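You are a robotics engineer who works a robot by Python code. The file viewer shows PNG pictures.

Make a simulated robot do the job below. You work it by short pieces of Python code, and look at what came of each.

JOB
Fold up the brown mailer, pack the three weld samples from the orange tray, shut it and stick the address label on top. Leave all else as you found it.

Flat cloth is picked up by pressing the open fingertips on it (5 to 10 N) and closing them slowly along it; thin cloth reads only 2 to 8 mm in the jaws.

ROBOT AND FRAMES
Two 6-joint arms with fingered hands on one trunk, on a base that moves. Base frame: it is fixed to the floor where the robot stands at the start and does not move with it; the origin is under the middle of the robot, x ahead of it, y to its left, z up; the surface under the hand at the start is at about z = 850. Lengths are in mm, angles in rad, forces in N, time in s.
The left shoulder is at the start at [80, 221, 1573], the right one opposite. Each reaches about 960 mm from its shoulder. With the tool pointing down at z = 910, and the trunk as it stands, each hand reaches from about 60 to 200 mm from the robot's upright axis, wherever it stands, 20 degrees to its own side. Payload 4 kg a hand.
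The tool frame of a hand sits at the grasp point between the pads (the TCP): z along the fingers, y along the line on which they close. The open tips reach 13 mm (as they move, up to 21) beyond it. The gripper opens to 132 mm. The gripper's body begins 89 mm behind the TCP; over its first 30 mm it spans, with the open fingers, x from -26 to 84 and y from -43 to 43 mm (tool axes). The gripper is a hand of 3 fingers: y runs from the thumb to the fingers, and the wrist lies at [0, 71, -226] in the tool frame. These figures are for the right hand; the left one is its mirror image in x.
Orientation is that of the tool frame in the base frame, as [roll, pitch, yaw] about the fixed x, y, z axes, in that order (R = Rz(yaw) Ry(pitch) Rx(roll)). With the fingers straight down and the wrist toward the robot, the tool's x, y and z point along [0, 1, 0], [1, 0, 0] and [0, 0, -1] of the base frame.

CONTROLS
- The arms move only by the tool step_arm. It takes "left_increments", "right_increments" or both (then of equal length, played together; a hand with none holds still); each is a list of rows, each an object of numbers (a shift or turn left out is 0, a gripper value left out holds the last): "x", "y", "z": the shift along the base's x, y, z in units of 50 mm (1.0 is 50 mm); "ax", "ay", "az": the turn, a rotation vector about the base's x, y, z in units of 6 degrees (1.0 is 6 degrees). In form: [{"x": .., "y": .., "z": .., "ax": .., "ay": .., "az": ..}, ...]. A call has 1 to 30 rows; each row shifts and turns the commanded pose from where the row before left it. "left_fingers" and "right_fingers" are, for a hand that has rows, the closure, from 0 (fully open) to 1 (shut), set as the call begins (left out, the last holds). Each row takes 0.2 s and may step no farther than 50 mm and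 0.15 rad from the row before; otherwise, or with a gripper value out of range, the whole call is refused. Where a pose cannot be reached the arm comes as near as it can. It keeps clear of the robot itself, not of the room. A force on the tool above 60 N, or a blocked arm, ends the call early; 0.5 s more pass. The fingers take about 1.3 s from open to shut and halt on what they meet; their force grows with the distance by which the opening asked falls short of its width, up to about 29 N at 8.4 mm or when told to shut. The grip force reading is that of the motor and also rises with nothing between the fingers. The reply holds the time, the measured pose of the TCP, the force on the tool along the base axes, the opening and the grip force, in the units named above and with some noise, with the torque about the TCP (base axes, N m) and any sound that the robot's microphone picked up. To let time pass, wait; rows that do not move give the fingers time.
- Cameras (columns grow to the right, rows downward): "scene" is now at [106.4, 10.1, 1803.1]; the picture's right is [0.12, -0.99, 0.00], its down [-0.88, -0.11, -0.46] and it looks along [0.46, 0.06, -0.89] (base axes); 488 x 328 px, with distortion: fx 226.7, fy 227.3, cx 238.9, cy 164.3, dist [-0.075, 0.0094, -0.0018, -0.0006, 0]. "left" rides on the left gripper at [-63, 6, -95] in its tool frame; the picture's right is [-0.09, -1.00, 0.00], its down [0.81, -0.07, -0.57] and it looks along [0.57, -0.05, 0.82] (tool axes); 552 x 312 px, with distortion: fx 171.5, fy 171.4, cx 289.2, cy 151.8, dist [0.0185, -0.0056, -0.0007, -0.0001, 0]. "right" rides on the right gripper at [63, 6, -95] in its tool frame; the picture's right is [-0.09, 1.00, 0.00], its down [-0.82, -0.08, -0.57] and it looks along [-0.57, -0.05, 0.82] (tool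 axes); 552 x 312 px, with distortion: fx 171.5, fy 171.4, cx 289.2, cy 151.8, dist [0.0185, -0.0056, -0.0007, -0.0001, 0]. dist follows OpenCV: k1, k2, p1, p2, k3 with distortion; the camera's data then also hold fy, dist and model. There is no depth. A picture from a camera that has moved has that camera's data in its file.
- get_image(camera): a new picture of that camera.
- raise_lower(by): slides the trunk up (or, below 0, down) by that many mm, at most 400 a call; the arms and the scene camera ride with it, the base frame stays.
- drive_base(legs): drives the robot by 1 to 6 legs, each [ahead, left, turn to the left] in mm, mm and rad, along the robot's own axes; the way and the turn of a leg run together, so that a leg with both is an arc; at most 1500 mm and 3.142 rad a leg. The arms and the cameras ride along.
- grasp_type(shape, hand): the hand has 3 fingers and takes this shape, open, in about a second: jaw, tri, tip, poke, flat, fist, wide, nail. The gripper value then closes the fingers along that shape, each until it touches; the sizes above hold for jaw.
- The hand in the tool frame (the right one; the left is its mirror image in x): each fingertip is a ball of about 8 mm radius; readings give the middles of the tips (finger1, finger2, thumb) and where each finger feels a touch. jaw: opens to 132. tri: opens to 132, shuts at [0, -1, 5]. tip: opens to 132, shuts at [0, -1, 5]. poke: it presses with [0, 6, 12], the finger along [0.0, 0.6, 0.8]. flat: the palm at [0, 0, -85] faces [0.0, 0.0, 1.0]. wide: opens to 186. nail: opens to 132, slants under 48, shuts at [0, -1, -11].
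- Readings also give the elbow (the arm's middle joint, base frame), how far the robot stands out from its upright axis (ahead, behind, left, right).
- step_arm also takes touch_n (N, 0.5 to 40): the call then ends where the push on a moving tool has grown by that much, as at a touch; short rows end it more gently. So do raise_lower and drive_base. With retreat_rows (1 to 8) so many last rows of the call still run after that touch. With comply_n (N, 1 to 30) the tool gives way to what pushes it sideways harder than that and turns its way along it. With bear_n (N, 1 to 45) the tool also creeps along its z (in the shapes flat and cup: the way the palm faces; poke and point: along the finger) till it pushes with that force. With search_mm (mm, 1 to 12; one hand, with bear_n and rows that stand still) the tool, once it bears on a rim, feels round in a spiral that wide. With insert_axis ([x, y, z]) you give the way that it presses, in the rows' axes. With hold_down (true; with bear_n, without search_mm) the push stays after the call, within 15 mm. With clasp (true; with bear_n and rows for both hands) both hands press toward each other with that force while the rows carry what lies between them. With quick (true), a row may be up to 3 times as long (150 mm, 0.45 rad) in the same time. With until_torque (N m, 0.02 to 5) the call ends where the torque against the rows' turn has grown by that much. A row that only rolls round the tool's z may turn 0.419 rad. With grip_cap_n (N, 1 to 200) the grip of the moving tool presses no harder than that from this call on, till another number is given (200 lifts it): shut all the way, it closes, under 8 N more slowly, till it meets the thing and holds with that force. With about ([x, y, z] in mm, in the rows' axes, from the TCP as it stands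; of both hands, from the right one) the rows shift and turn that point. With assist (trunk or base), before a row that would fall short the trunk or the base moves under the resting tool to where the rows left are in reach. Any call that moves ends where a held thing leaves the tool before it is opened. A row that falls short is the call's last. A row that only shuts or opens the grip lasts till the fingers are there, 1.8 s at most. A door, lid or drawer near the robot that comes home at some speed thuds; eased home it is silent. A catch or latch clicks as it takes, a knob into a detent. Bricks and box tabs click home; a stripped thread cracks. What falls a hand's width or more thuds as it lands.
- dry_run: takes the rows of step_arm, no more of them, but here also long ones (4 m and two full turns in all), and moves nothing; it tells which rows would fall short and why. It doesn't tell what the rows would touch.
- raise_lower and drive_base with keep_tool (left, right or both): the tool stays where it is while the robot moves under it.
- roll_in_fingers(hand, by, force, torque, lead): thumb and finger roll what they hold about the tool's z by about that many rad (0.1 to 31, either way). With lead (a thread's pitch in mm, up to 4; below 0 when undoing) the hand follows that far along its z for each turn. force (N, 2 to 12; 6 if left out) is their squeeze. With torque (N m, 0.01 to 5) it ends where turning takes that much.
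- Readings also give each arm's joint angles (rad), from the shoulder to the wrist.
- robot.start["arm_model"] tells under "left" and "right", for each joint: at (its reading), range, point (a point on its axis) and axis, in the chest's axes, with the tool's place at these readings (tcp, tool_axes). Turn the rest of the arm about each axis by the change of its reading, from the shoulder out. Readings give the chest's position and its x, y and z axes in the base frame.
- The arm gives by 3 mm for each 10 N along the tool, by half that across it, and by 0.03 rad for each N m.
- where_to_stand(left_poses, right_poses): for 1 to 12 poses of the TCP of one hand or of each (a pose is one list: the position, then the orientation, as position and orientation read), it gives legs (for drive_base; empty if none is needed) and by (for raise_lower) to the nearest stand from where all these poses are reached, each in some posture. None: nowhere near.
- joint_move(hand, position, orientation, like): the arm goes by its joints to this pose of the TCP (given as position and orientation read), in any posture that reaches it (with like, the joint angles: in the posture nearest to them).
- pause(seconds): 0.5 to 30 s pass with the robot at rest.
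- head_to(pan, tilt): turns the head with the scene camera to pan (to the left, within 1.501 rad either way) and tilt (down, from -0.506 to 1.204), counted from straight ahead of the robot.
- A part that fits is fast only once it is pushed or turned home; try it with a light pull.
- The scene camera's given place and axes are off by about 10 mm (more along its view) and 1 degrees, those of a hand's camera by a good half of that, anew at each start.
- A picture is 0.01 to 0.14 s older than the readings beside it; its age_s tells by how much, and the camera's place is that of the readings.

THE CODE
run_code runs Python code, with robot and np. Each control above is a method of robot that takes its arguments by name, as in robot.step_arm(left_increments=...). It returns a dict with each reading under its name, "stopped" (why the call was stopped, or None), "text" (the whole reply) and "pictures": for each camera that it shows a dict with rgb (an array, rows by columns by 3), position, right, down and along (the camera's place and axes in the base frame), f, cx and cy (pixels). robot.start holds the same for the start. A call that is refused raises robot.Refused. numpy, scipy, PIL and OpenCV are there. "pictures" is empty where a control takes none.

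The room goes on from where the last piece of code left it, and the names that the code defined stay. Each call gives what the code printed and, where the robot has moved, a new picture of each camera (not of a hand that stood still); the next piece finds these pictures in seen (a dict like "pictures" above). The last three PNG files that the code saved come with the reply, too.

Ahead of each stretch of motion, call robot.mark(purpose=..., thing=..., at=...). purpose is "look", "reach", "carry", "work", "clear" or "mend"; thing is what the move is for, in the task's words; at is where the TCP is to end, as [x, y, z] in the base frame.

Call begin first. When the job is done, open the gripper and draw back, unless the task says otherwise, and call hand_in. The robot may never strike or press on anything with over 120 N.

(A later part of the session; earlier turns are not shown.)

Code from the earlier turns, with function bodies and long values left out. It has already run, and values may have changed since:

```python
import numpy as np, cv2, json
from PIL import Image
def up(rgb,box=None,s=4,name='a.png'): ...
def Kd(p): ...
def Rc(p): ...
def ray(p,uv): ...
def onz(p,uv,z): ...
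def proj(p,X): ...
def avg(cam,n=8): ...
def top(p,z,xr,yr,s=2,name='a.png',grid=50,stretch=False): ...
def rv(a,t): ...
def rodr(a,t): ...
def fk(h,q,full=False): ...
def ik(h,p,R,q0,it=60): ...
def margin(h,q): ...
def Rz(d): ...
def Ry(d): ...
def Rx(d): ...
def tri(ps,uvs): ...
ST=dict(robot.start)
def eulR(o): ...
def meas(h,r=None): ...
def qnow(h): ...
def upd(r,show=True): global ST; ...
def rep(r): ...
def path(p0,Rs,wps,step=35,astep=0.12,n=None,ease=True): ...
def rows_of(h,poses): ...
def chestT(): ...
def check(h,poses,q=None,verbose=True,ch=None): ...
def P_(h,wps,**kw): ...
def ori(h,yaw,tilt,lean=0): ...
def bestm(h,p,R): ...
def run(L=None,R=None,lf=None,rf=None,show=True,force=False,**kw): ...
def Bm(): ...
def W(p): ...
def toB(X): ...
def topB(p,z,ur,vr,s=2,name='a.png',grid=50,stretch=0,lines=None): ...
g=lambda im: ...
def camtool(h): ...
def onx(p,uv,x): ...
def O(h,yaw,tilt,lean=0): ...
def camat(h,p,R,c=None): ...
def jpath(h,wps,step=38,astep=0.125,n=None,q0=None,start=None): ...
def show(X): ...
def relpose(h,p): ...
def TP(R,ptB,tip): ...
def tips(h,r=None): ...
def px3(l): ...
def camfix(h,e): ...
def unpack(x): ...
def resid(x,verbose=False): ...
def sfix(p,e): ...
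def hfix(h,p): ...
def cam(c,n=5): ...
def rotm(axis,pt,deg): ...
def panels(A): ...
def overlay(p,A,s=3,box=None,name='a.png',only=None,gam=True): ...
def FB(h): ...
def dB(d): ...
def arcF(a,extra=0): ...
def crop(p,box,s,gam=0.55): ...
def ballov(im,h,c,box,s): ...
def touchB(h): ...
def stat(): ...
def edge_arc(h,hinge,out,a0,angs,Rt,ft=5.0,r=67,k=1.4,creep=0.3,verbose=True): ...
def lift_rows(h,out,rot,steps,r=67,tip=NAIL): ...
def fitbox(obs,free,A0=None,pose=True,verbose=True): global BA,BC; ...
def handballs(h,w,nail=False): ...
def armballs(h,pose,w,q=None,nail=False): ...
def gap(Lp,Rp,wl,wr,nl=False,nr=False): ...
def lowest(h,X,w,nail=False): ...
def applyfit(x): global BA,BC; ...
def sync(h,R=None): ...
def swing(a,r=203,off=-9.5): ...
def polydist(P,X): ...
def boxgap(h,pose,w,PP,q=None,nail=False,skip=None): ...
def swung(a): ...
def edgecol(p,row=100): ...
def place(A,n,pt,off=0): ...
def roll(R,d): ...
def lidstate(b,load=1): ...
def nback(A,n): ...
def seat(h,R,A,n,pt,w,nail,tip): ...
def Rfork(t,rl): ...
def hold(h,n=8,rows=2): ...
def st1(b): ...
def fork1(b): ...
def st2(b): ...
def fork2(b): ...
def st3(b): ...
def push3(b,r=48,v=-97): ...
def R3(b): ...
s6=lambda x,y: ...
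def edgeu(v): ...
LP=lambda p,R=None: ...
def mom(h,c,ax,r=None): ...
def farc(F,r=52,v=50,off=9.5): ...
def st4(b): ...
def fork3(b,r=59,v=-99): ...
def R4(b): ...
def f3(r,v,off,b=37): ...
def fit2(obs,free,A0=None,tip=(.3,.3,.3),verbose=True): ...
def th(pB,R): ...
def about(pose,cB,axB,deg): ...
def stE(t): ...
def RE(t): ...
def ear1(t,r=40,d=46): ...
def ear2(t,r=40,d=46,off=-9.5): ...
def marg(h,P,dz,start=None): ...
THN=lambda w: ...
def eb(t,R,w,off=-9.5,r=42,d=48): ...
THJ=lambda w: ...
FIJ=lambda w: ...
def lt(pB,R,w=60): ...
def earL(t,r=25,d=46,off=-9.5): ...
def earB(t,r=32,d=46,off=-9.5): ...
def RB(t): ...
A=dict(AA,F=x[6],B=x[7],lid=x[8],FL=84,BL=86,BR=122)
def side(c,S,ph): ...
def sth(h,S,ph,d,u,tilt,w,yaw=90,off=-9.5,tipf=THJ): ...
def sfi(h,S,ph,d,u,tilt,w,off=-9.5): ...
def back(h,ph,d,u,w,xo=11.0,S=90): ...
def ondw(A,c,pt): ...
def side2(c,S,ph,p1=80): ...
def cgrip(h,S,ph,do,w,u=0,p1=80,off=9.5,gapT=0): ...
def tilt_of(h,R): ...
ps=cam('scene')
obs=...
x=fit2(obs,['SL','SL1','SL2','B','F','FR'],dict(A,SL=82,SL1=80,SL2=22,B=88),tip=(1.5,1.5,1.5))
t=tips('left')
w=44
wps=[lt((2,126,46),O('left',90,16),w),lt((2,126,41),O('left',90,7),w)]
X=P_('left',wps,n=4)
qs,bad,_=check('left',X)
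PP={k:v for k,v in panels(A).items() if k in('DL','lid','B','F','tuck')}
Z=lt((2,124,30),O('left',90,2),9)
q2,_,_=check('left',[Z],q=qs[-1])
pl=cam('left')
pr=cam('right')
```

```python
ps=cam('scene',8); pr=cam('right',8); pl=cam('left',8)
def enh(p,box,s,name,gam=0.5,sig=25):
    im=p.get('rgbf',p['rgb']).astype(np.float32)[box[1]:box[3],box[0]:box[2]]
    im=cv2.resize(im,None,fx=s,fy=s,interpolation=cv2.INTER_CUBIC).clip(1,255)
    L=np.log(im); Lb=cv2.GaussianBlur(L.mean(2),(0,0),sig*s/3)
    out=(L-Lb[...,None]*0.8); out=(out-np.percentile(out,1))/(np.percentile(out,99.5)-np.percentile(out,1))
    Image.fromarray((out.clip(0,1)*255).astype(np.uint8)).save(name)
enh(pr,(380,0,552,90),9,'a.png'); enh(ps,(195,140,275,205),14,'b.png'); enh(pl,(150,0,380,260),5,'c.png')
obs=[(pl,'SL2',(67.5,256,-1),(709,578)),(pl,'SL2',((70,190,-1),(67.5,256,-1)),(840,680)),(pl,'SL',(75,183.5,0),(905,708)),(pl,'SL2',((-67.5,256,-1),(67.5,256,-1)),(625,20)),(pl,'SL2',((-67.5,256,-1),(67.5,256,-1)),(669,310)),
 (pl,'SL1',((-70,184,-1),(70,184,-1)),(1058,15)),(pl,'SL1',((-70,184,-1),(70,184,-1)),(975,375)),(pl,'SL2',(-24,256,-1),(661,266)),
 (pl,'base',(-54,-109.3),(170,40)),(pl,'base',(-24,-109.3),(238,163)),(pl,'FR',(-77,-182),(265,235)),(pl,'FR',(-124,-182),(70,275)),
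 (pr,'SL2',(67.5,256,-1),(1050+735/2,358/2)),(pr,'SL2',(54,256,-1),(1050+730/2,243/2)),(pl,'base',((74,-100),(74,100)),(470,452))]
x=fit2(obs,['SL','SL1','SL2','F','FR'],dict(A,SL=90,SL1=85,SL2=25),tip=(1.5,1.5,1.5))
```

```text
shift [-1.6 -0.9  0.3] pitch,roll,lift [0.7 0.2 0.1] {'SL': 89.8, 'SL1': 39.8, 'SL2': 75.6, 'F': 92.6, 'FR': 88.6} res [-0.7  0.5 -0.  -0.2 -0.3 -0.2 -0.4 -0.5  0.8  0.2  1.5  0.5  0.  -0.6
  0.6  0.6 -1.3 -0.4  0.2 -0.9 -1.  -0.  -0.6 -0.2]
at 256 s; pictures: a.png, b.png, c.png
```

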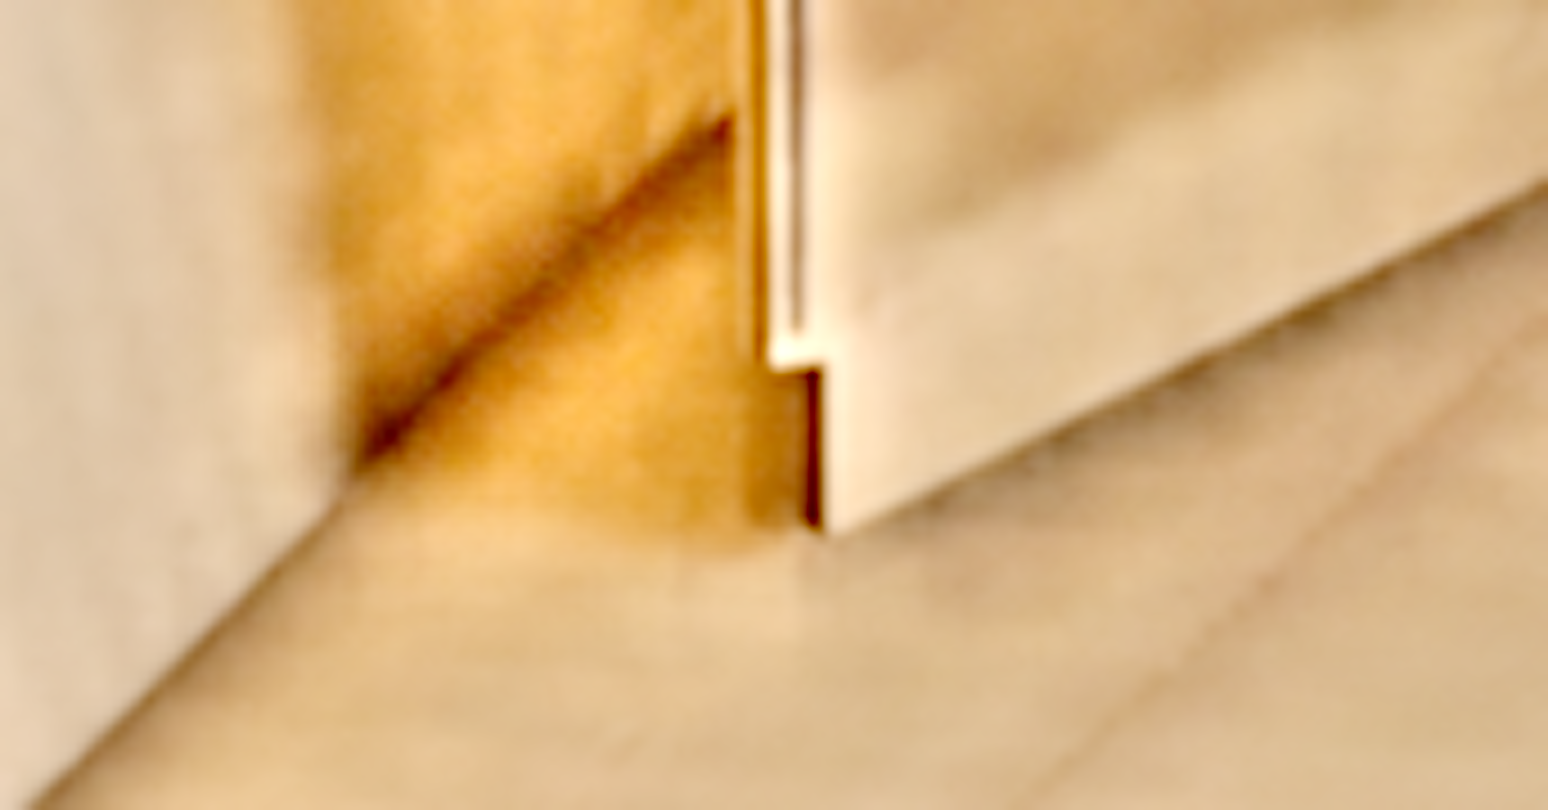

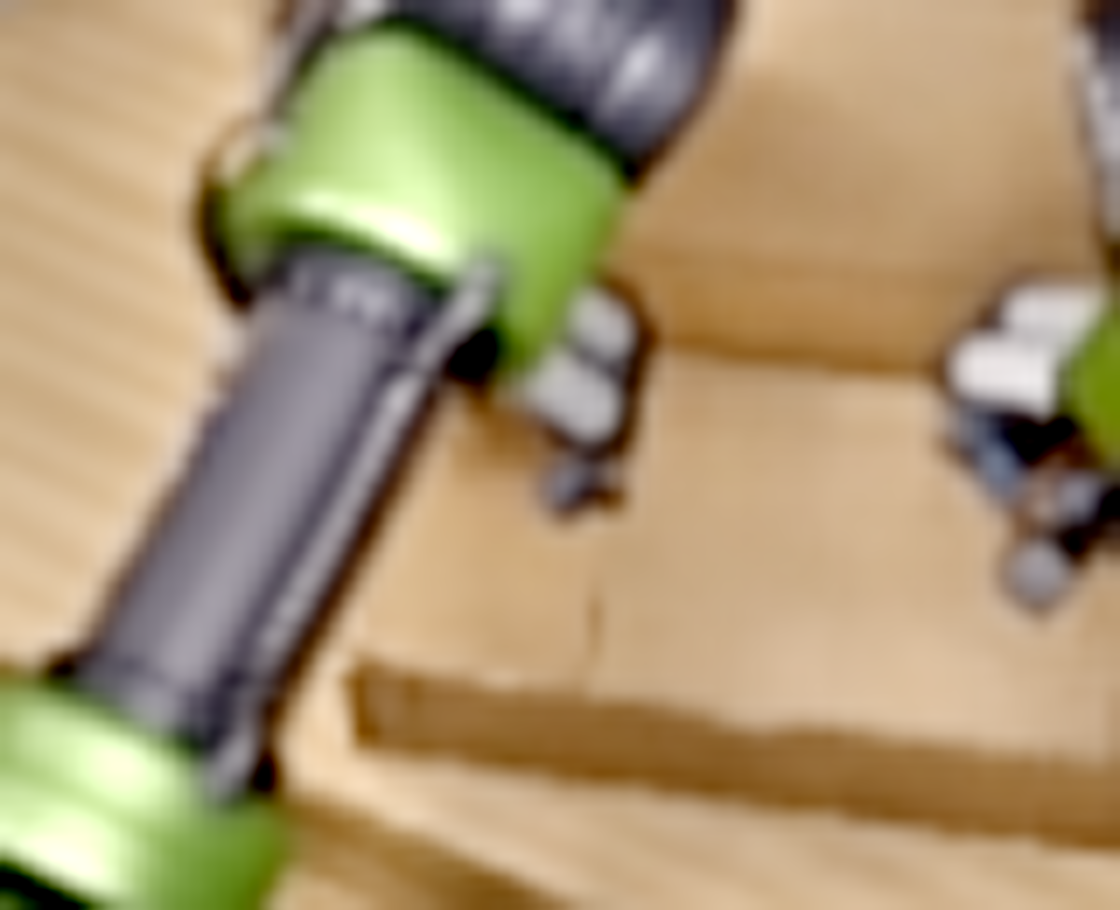

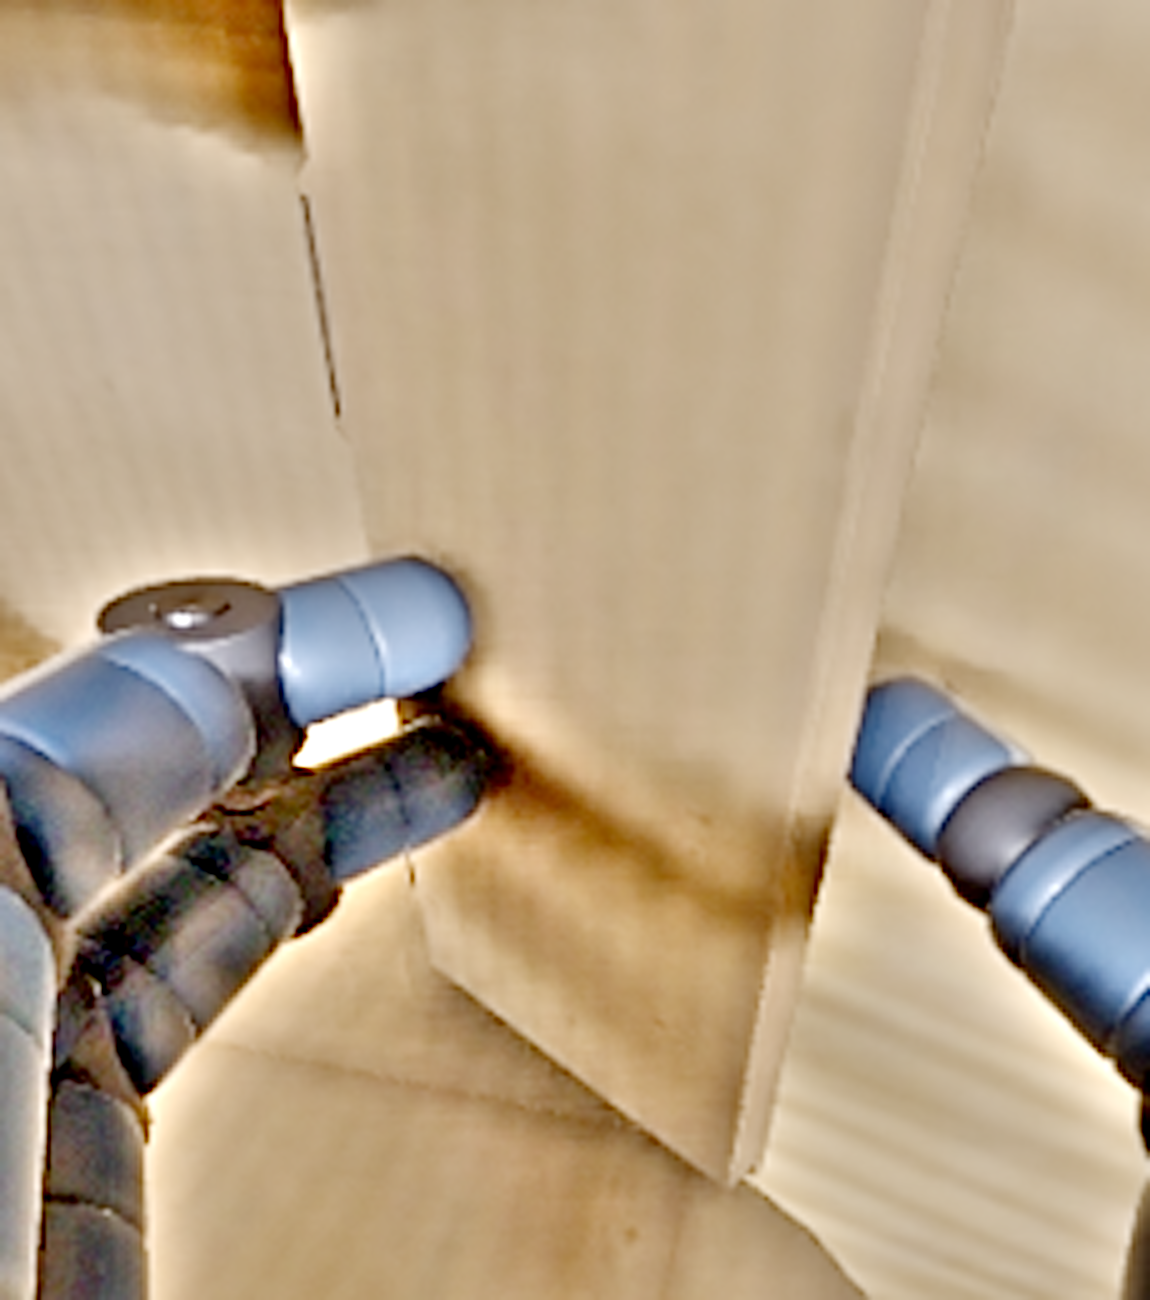

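```python
applyfit(x)
w=52
wps=[lt((2,128,50),O('left',90,16),w),lt((2,128.5,50),O('left',90,37),w)]
X=P_('left',wps,n=5)
robot.mark(purpose='mend',thing='left inner wall of the brown mailer',at=X[-1][0].round().tolist())
r=run(L=X,lf=1-w/132); stat(); print(ST['left_fingertips'])
pl=cam('left'); pr=cam('right'); ps=cam('scene',8); A1=dict(A,F=85,**side2('L',85,90,60)); overlay(pl,A1,name='a.png'); overlay(pr,A1,name='b.png'); enh(ps,(195,140,275,205),14,'c.png')
```

```text
t=258.4 stop=None
 l p=[409.7, 269.7, 923.1] F=[0.0, 0.5, 0.0] T=[-0.02, 0.06, 0.02] w=51.9 g=0.0
 r p=[520.0, 122.4, 868.2] F=[1.9, -3.0, 8.8] T=[-0.15, 0.01, -0.12] w=2.4 g=25.8
  right_still pressing with: 9
  right_touch: [[12.8, 3.8, -13.0], [-10.7, 4.3, -12.7], [-4.5, -1.8, -8.8]]
  left joints allow a turn about the tool's z of: [1.222, -0.524]
   left off [-2.7 -1.6 -1.3] rot [-0.8 -0.7 -0.3]
left tips [[-13.7, 73.4, 90.6], [10.7, 72.9, 90.9], [-1.0, 127.6, 48.9]] F_B [0.2 0.4 0. ] touch None
right tips [[24.9, -68.2, 32.6], [44.2, -82.6, 31.1], [25.9, -87.4, 33.1]] F_B [ 0.4 -3.5  8.8] touch [[21.2, -72.4, 32.3], [40.9, -85.3, 31.2], [33.2, -85.0, 25.5]]
[[-12.3, 34.1, 4.5], [12.1, 34.5, 4.6], [-0.1, -34.4, 4.0]]
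at 258 s; pictures: scene, left, a.png, b.png, c.png
```

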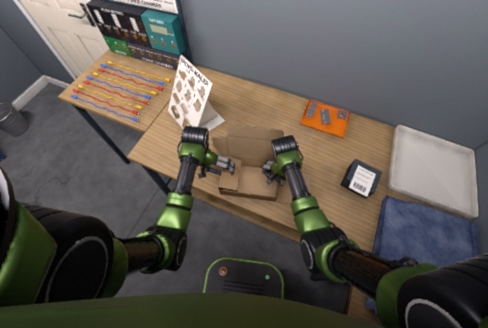

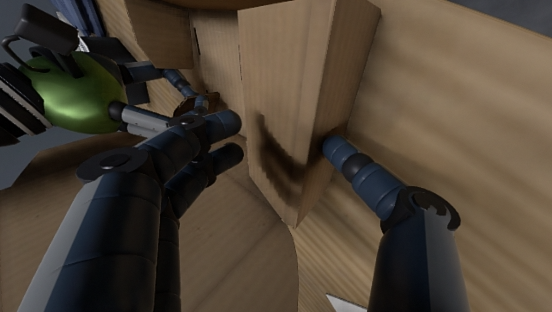

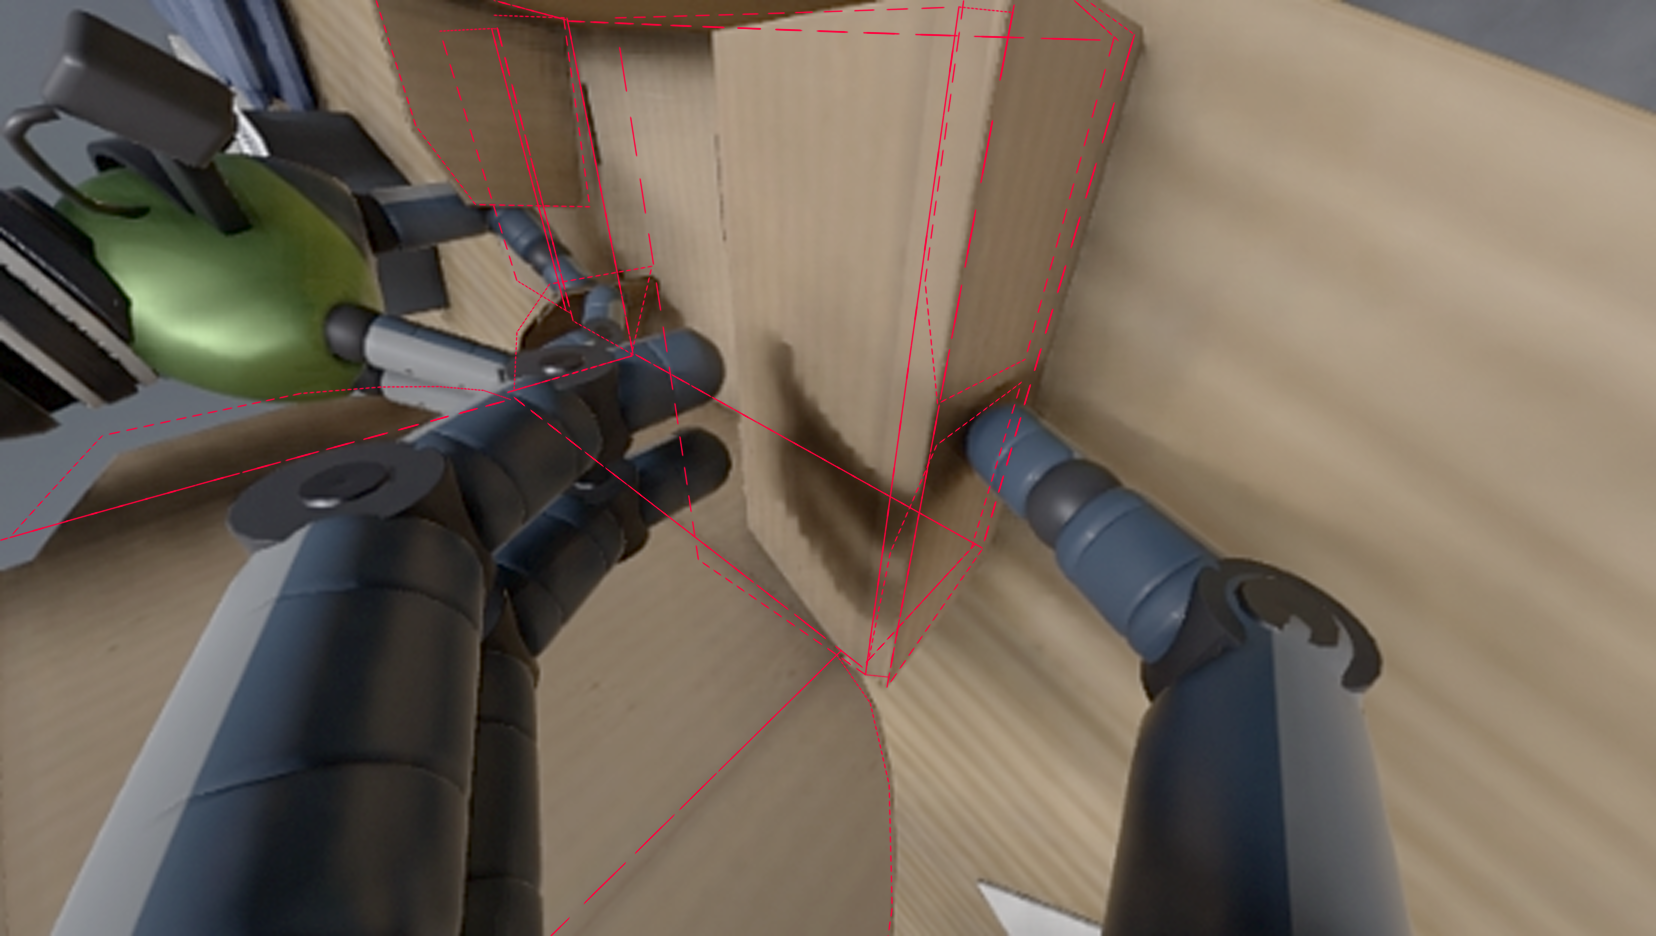

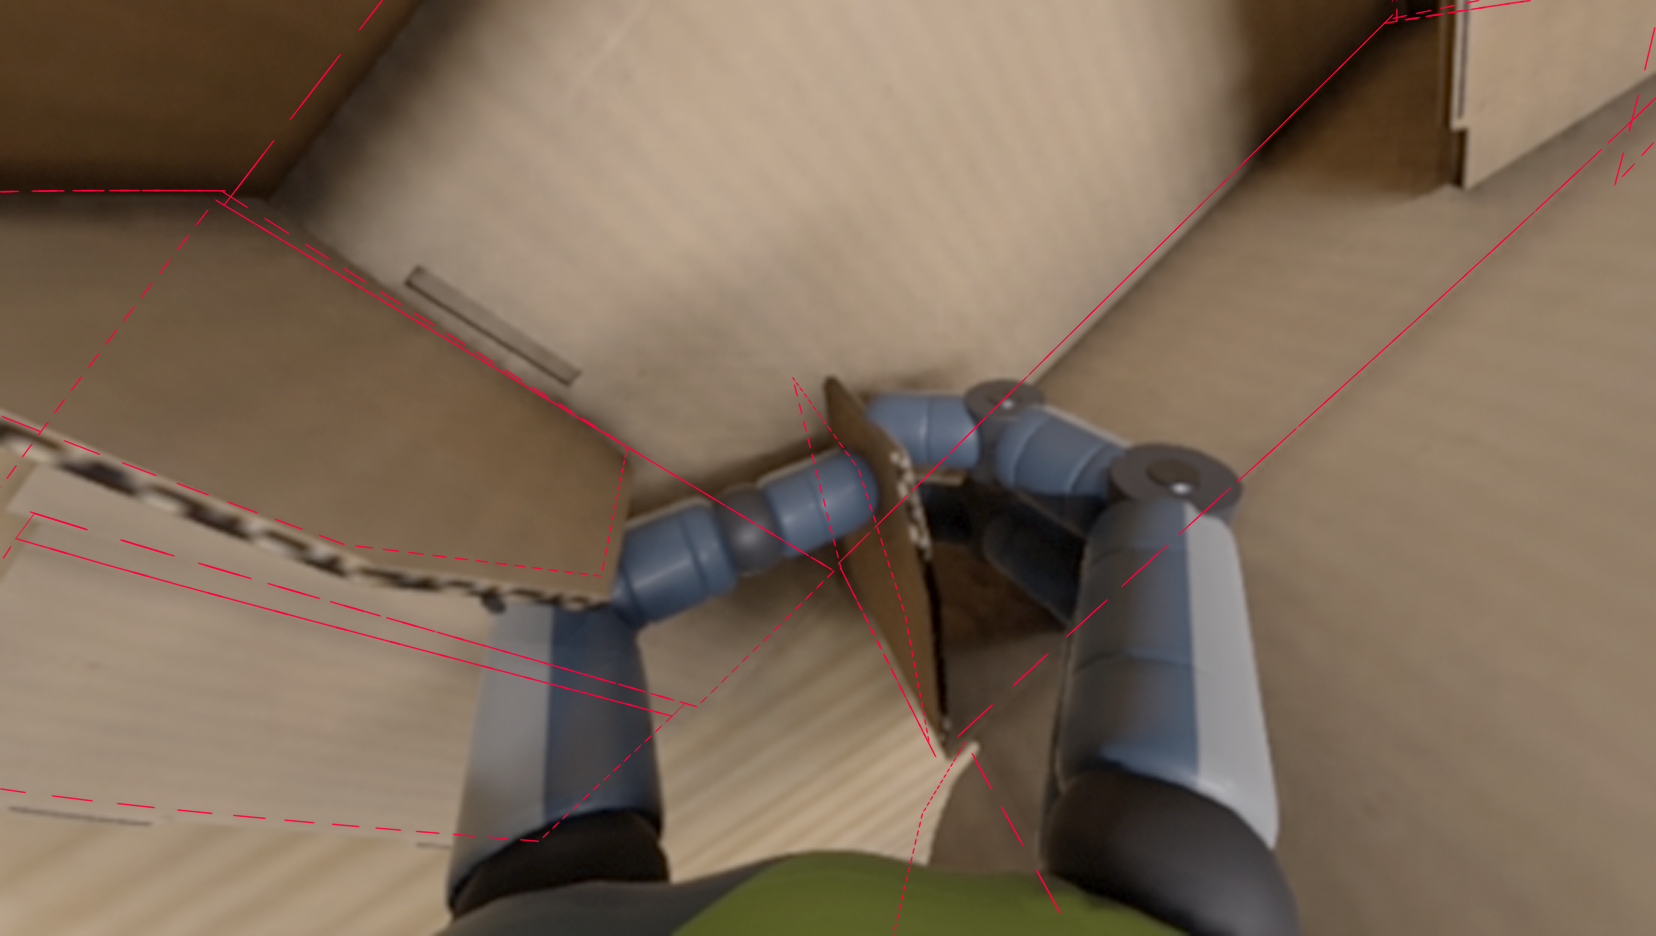

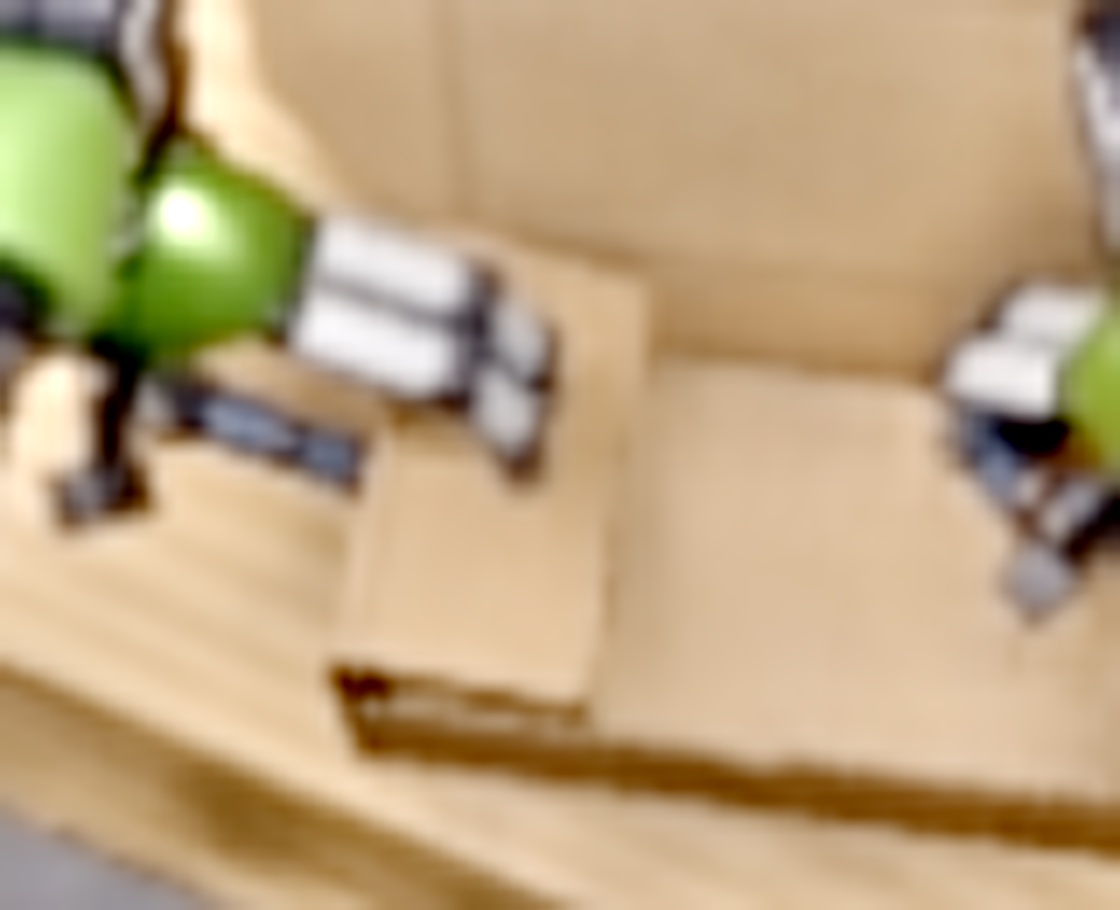

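```python
obs=[(pl,'SL2',(67.5,256,-1),(748,527)),(pl,'SL2',((70,190,-1),(67.5,256,-1)),(835,642)),(pl,'SL',(75,183.5,0),(885,686)),(pl,'SL2',(-67.5,256,-1),(712,31)),(pl,'SL2',((-67.5,256,-1),(67.5,256,-1)),(735,300)),
 (pl,'SL2',((-70,190,-1),(-67.5,256,-1)),(870,3)),(pl,'SL',((-70,183.5,-1),(70,183.5,-1)),(1010,15)),(pl,'SL',((-70,183.5,-1),(70,183.5,-1)),(942,375)),(pl,'SL2',((-70,190,-1),(70,190,-1)),(950,15)),(pl,'SL2',((-70,190,-1),(70,190,-1)),(895,380)),
 (pl,'SL',(-75,116,-1),(1142,32)),(pl,'SL',((-75,116,-1),(75,116,-1)),(1045,360)),
 (pl,'base',(-54,-109.3),(584,83)),(pl,'base',(-24,-109.3),(599,163)),(pl,'FR',(-77,-182),(582,205)),(pl,'FR',(-124,-182),(470,202)),(pl,'FR',(-137,-156),(413,125)),
 (pr,'SL2',(67.5,256,-1),(1466,188)),(pr,'SL2',(54,256,-1),(1466,129)),(pr,'B',((142,-100),(142,100)),(1400,338)),
 (pr,'base',(-54,-109.3),(411,274)),(pr,'base',(-24,-109.3),(575,379)),(pr,'base',((74,-100),(74,100)),(1200,222)),(pr,'B',(140,-112.5),(950,755)),(pr,'base',(-74,-112.5),(265,198)),(pr,'FR',(-124,-182),(612,600)),(pr,'FR',(-137,-156),(345,567)),(pr,'F',((-74,-112.5),(-141,-112.5)),(20,193))]
x=fit2(obs,['SL','SL1','SL2','B','F','FR'],dict(A,SL=85,SL1=60,SL2=50,B=90,F=85),tip=(1.5,1.5,1.5))
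applyfit(x); A.update(SL=x[6],SL1=x[7],SL2=x[8],B=x[9],F=x[10],FR=x[11])
print(tips('left'),panels(A)['SL1'][[0,2],1:], panels(A)['SL2'][[0,2],1:],panels(A)['FL'])
enh(pl,(180,0,400,250),5,'c.png'); overlay(pl,A,name='a.png');
```

```text
shift [1.4 2.1 0.7] pitch,roll,lift [ 1.  -0.5 -0.1] {'SL': 88.4, 'SL1': 83.2, 'SL2': 21.2, 'B': 90.5, 'F': 84.6, 'FR': 86.0} res [-1.1  0.1 -1.1 -1.   0.5  0.1  1.3 -1.5  1.5 -0.8 -0.1 -1.3  0.9  1.4
  1.2  0.7  0.2  1.9  0.1  1.8  0.1  2.1 -1.   1.6 -0.9  1.1 -0.6 -2.6
  0.2 -2.9 -1.   0.1  0.7 -1.  -0.3  0.7 -0.2 -1.  -3.5  0.3 -4.7  0.1
  0.5 -1.9  1.3]
[[-14.3  71.4  90.6]
 [ 10.1  70.6  90.9]
 [ -1.  125.5  48.9]] [[117.4  69. ]
 [111.   69.9]] [[111.   69.9]
 [ 46.6  55.3]] [[-74.3 112.5   4. ]
 [ -5.1 114.9  10.5]
 [ -9.6 114.9  57.3]
 [-36.7 114.   67.8]
 [-80.1 112.5  65.7]]
at 258 s; pictures: c.png, a.png
```

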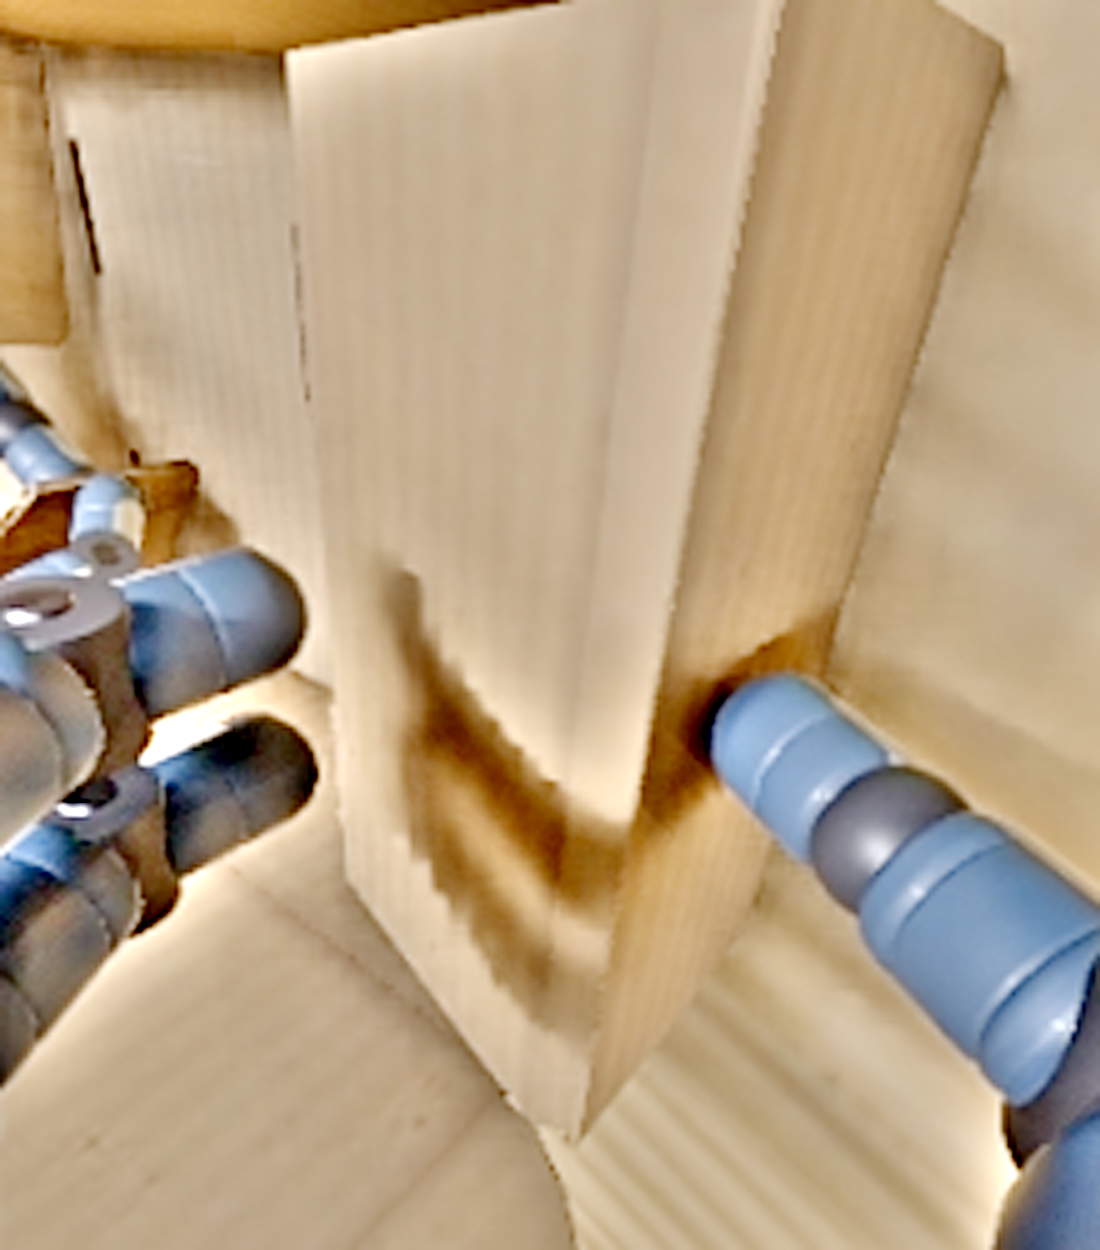

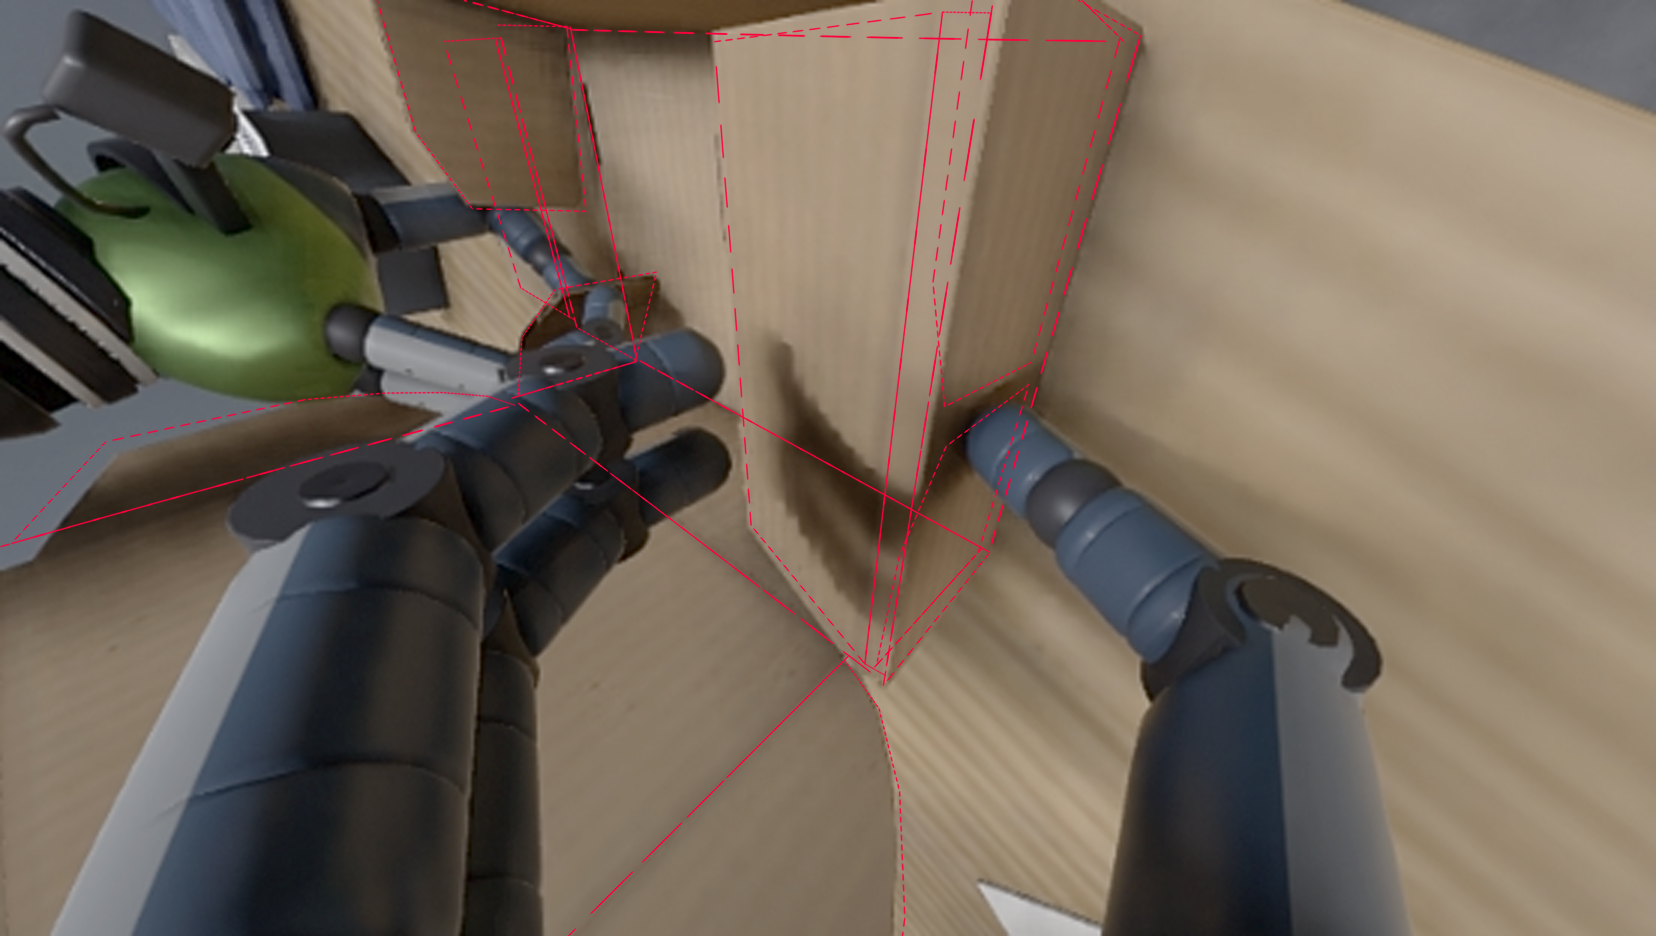

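```python
w=47
wps=[lt((0,126.5,49),O('left',90,18),w),lt((0,126.5,42),O('left',90,4),w)]
X=P_('left',wps,n=6)
robot.mark(purpose='work',thing='left inner wall of the brown mailer',at=X[-1][0].round().tolist())
r=run(L=X,lf=1-w/132,touch_n=10); stat(); print(ST['left_fingertips'])
pl=cam('left'); pr=cam('right'); A1=dict(A,**side2('L',88,128,85)); overlay(pl,A1,name='a.png'); overlay(pr,A1,name='b.png');
```

```text
t=260.4 stop=None
 l p=[414.1, 263.2, 900.1] F=[-0.6, -0.3, 0.5] T=[-0.01, 0.02, -0.04] w=47.5 g=0.0
 r p=[520.0, 122.4, 868.3] F=[1.0, -2.1, 9.3] T=[-0.13, 0.03, -0.09] w=2.3 g=25.7
  left_touch: [[-12.3, 27.1, 11.1], None, [0.1, -24.3, 5.1]]
  right_still pressing with: 9
  right_touch: [[12.0, 3.9, -13.3], [-10.7, 4.1, -12.5], [-2.4, -0.6, -9.2]]
  left joints allow a turn about the tool's z of: [1.571, -0.349]
   left off [ 0.2 -1.4  1.6] rot [-0.9 -0.8 -0.5]
left tips [[-12.8, 60.6, 47.9], [11.4, 60.9, 48.4], [-0.3, 125.0, 43.5]] F_B [-0.7  0.   0.5] touch [[-12.9, 65.2, 41.5], None, [-0.1, 116.8, 42.9]]
right tips [[22.7, -70.6, 32.7], [41.8, -85.2, 31.2], [23.5, -89.8, 33.2]] F_B [-0.1 -2.3  9.3] touch [[19.6, -75.3, 32.7], [38.4, -87.9, 31.0], [29.7, -85.5, 26.5]]
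[[-12.1, 32.2, 5.1], [12.1, 31.8, 4.7], [-0.2, -32.4, 3.8]]
at 260 s; pictures: scene, left, a.png, b.png
```

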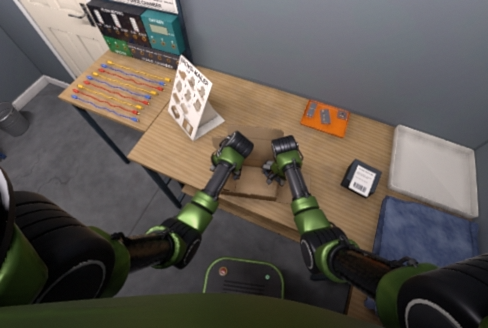

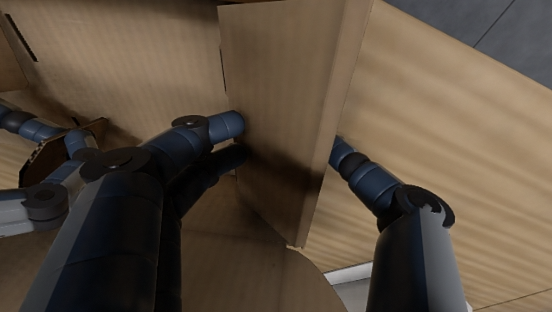

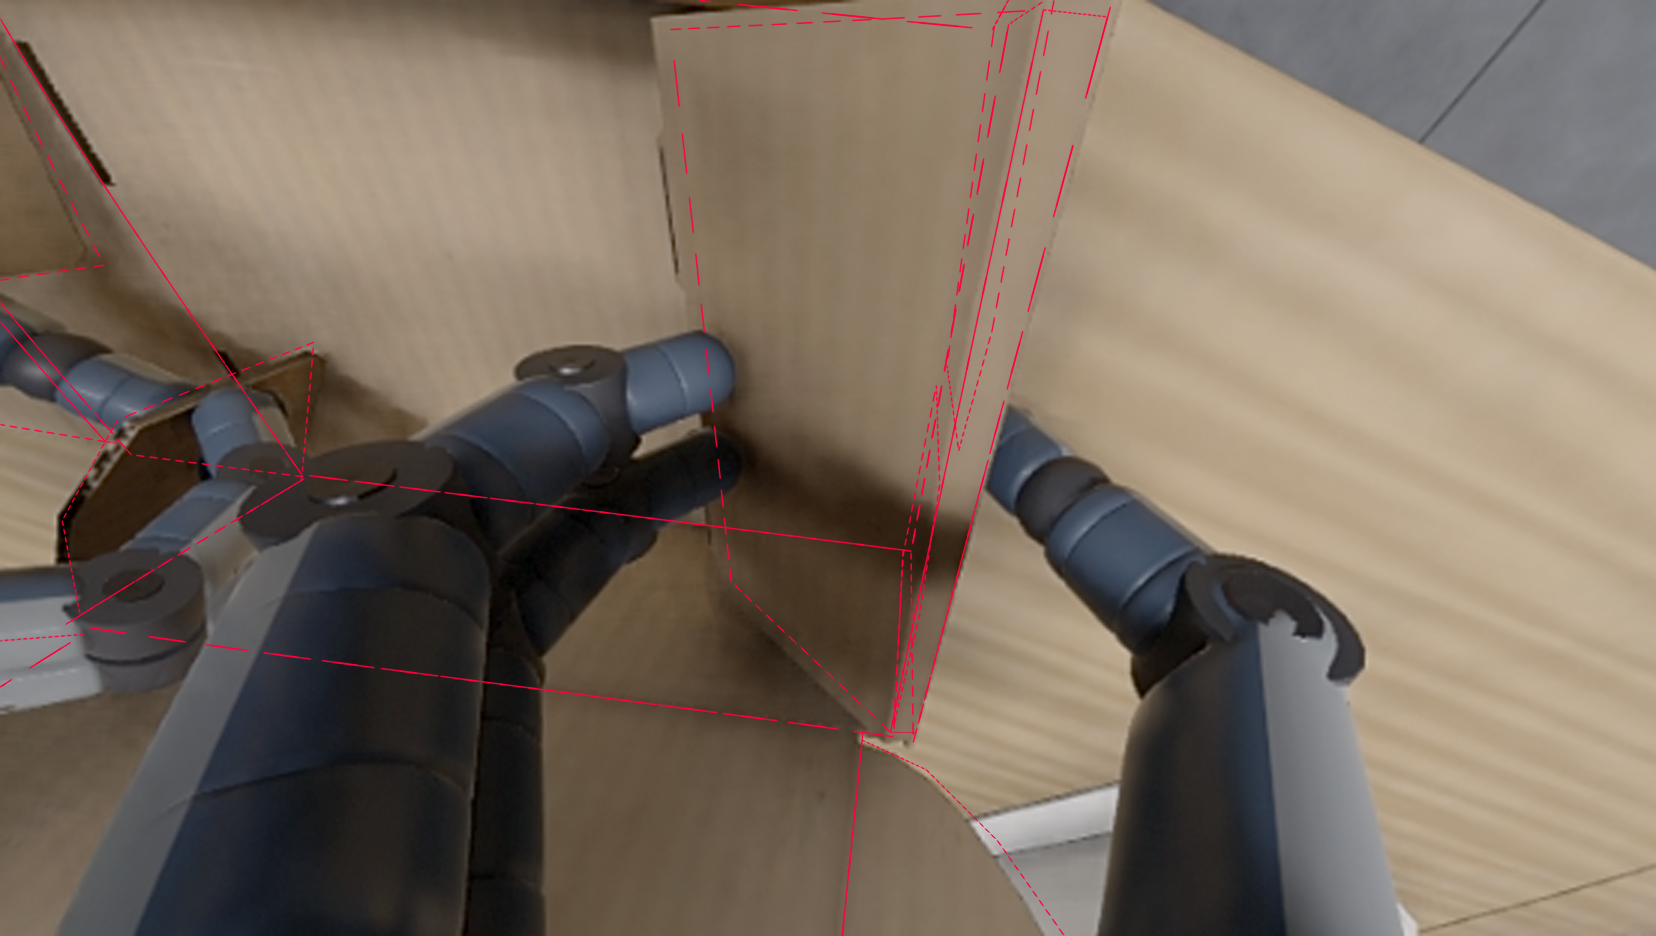

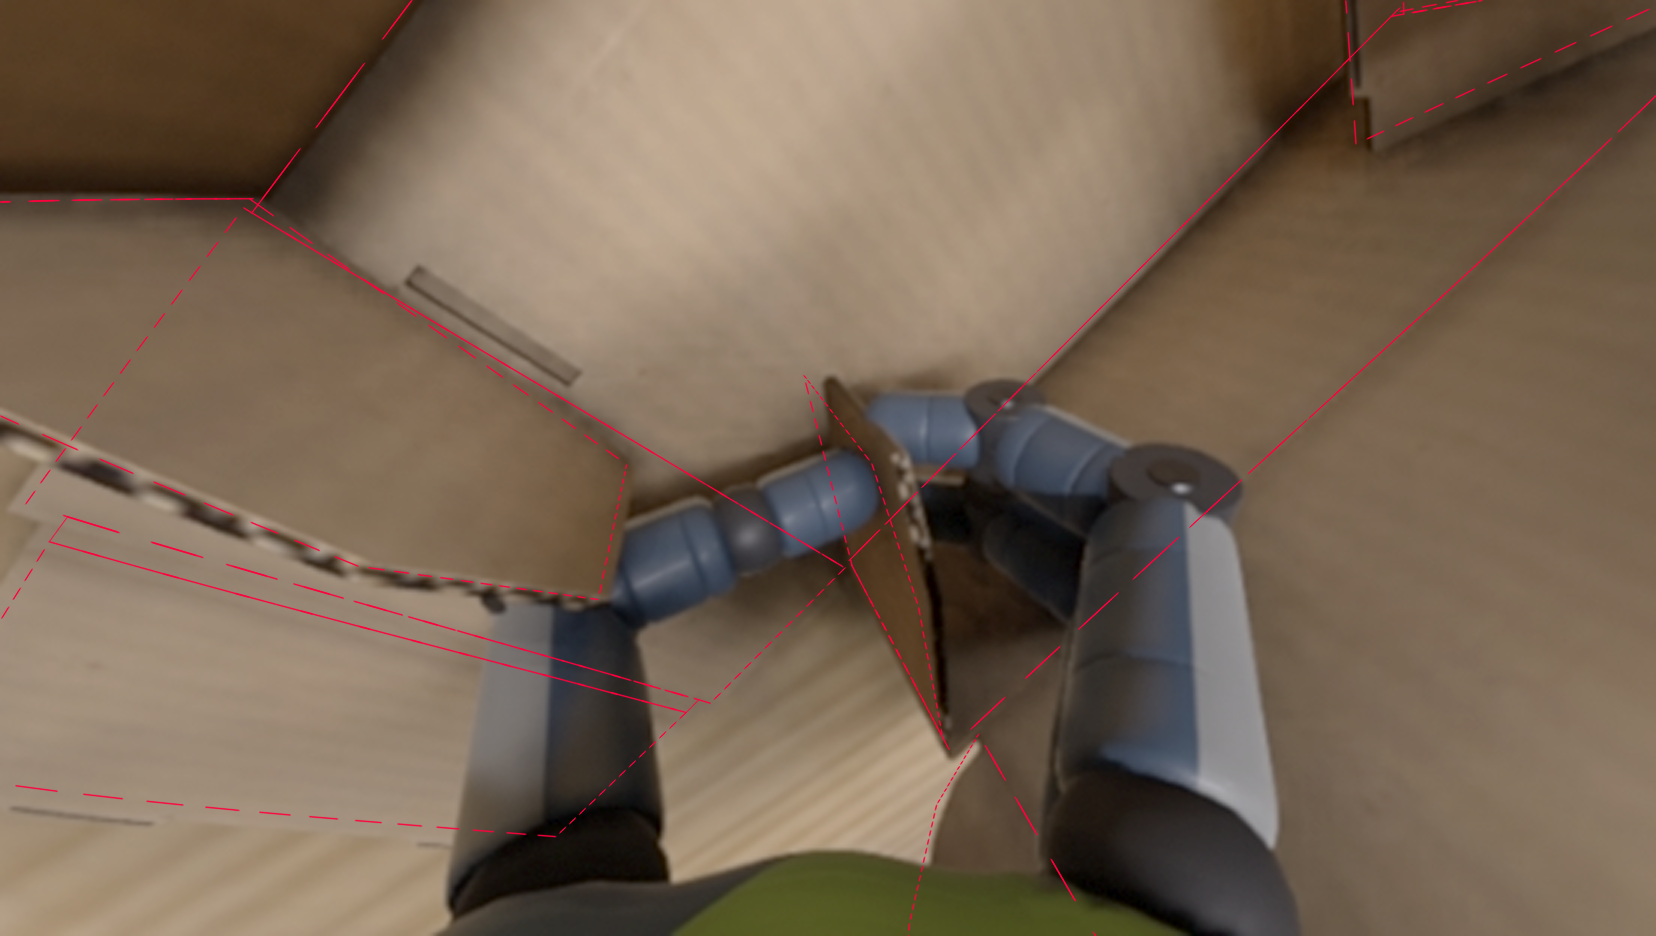

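```python
R1=O('left',90,3)
tgt=(TP(R1,(0,112.5,30),(0,-0.5,4.6)),R1)
X=P_('left',[tgt],n=3)+[tgt]*2
robot.mark(purpose='work',thing='left inner wall of the brown mailer',at=tgt[0].round().tolist())
r=run(L=X,lf=1,grip_cap_n=7.5); stat(); print(ST['left_fingertips']); print([ (k,v) for k,v in r.items() if 'sound' in k or 'heard' in k]); print(r['text'][-600:])
pl=cam('left'); pr=cam('right'); A1=dict(A,F=88,**side2('L',90,180,90)); overlay(pl,A1,name='a.png'); overlay(pr,A1,name='b.png');
```

```text
t=262.0 stop=None
 l p=[406.6, 279.6, 883.3] F=[2.7, -3.2, -0.4] T=[-0.03, -0.02, 0.04] w=35.4 g=7.1
 r p=[519.6, 124.0, 869.1] F=[-0.1, -1.5, 8.7] T=[-0.14, -0.02, 0.0] w=1.9 g=25.7
  left_mean force: [1.05, -2.34, 0.32]
  left_touch: [[-11.2, 19.9, 6.8], [11.9, 19.0, 7.5], None]
  right_mean force: [-0.05, -1.59, 9.6]
  right_still pressing with: 9
  right_touch: [[12.2, 3.8, -13.5], [-11.1, 3.9, -12.2], [-1.2, -0.6, -9.0]]
  left joints allow a turn about the tool's z of: [1.571, -0.524]
   left off [ 0.8 -0.9 -1.2] rot [-1.2 -0.9 -0.5]
left tips [[-12.1, 85.6, 30.4], [11.4, 84.5, 30.6], [0.3, 131.3, 30.2]] F_B [ 0.9 -4.1 -0.4] touch [[-11.0, 90.8, 28.1], [12.1, 91.5, 27.4], None]
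right tips [[23.0, -69.0, 33.5], [43.0, -82.4, 31.1], [23.9, -88.2, 34.0]] F_B [-0.8 -1.3  8.7] touch [[19.7, -73.7, 33.7], [39.1, -86.6, 31.4], [29.1, -83.1, 27.2]]
[[-12.2, 25.3, 4.9], [11.3, 26.2, 4.9], [-0.2, -20.4, 1.6]]
[]
rtips: [[12.2, 9.1, -11.1], [-12.0, 9.0, -9.7], [0.5, -4.6, -18.0]]
right_touch: [[12.2, 3.8, -13.5], [-11.1, 3.9, -12.2], [-1.2, -0.6, -9.0]]
right_joint angles: [-0.312, 0.227, 0.0, 1.292, -0.141, -1.78, -0.656]
right_elbow: [288.4, -144.4, 1162.8]
left joints allow a turn about the tool's z of: [1.571, -0.524]
trunk travel left (down, up): [-771.0, 69.0]
robot x, y, heading: [27.9, -70.5, 0.478]
stands out: [576.0, 290.0, 311.0, 312.0]
chest position: [30.6, -71.1, 1518.3]
chest axes: [[0.8864, 0.4629, -0.0014], [-0.4629, 0.8864, 0.0004], [0.0014, 0.0003, 1.0]]
head pan, tilt: [0.12, 1.086]
at 264 s; pictures: scene, left, a.png, b.png
```

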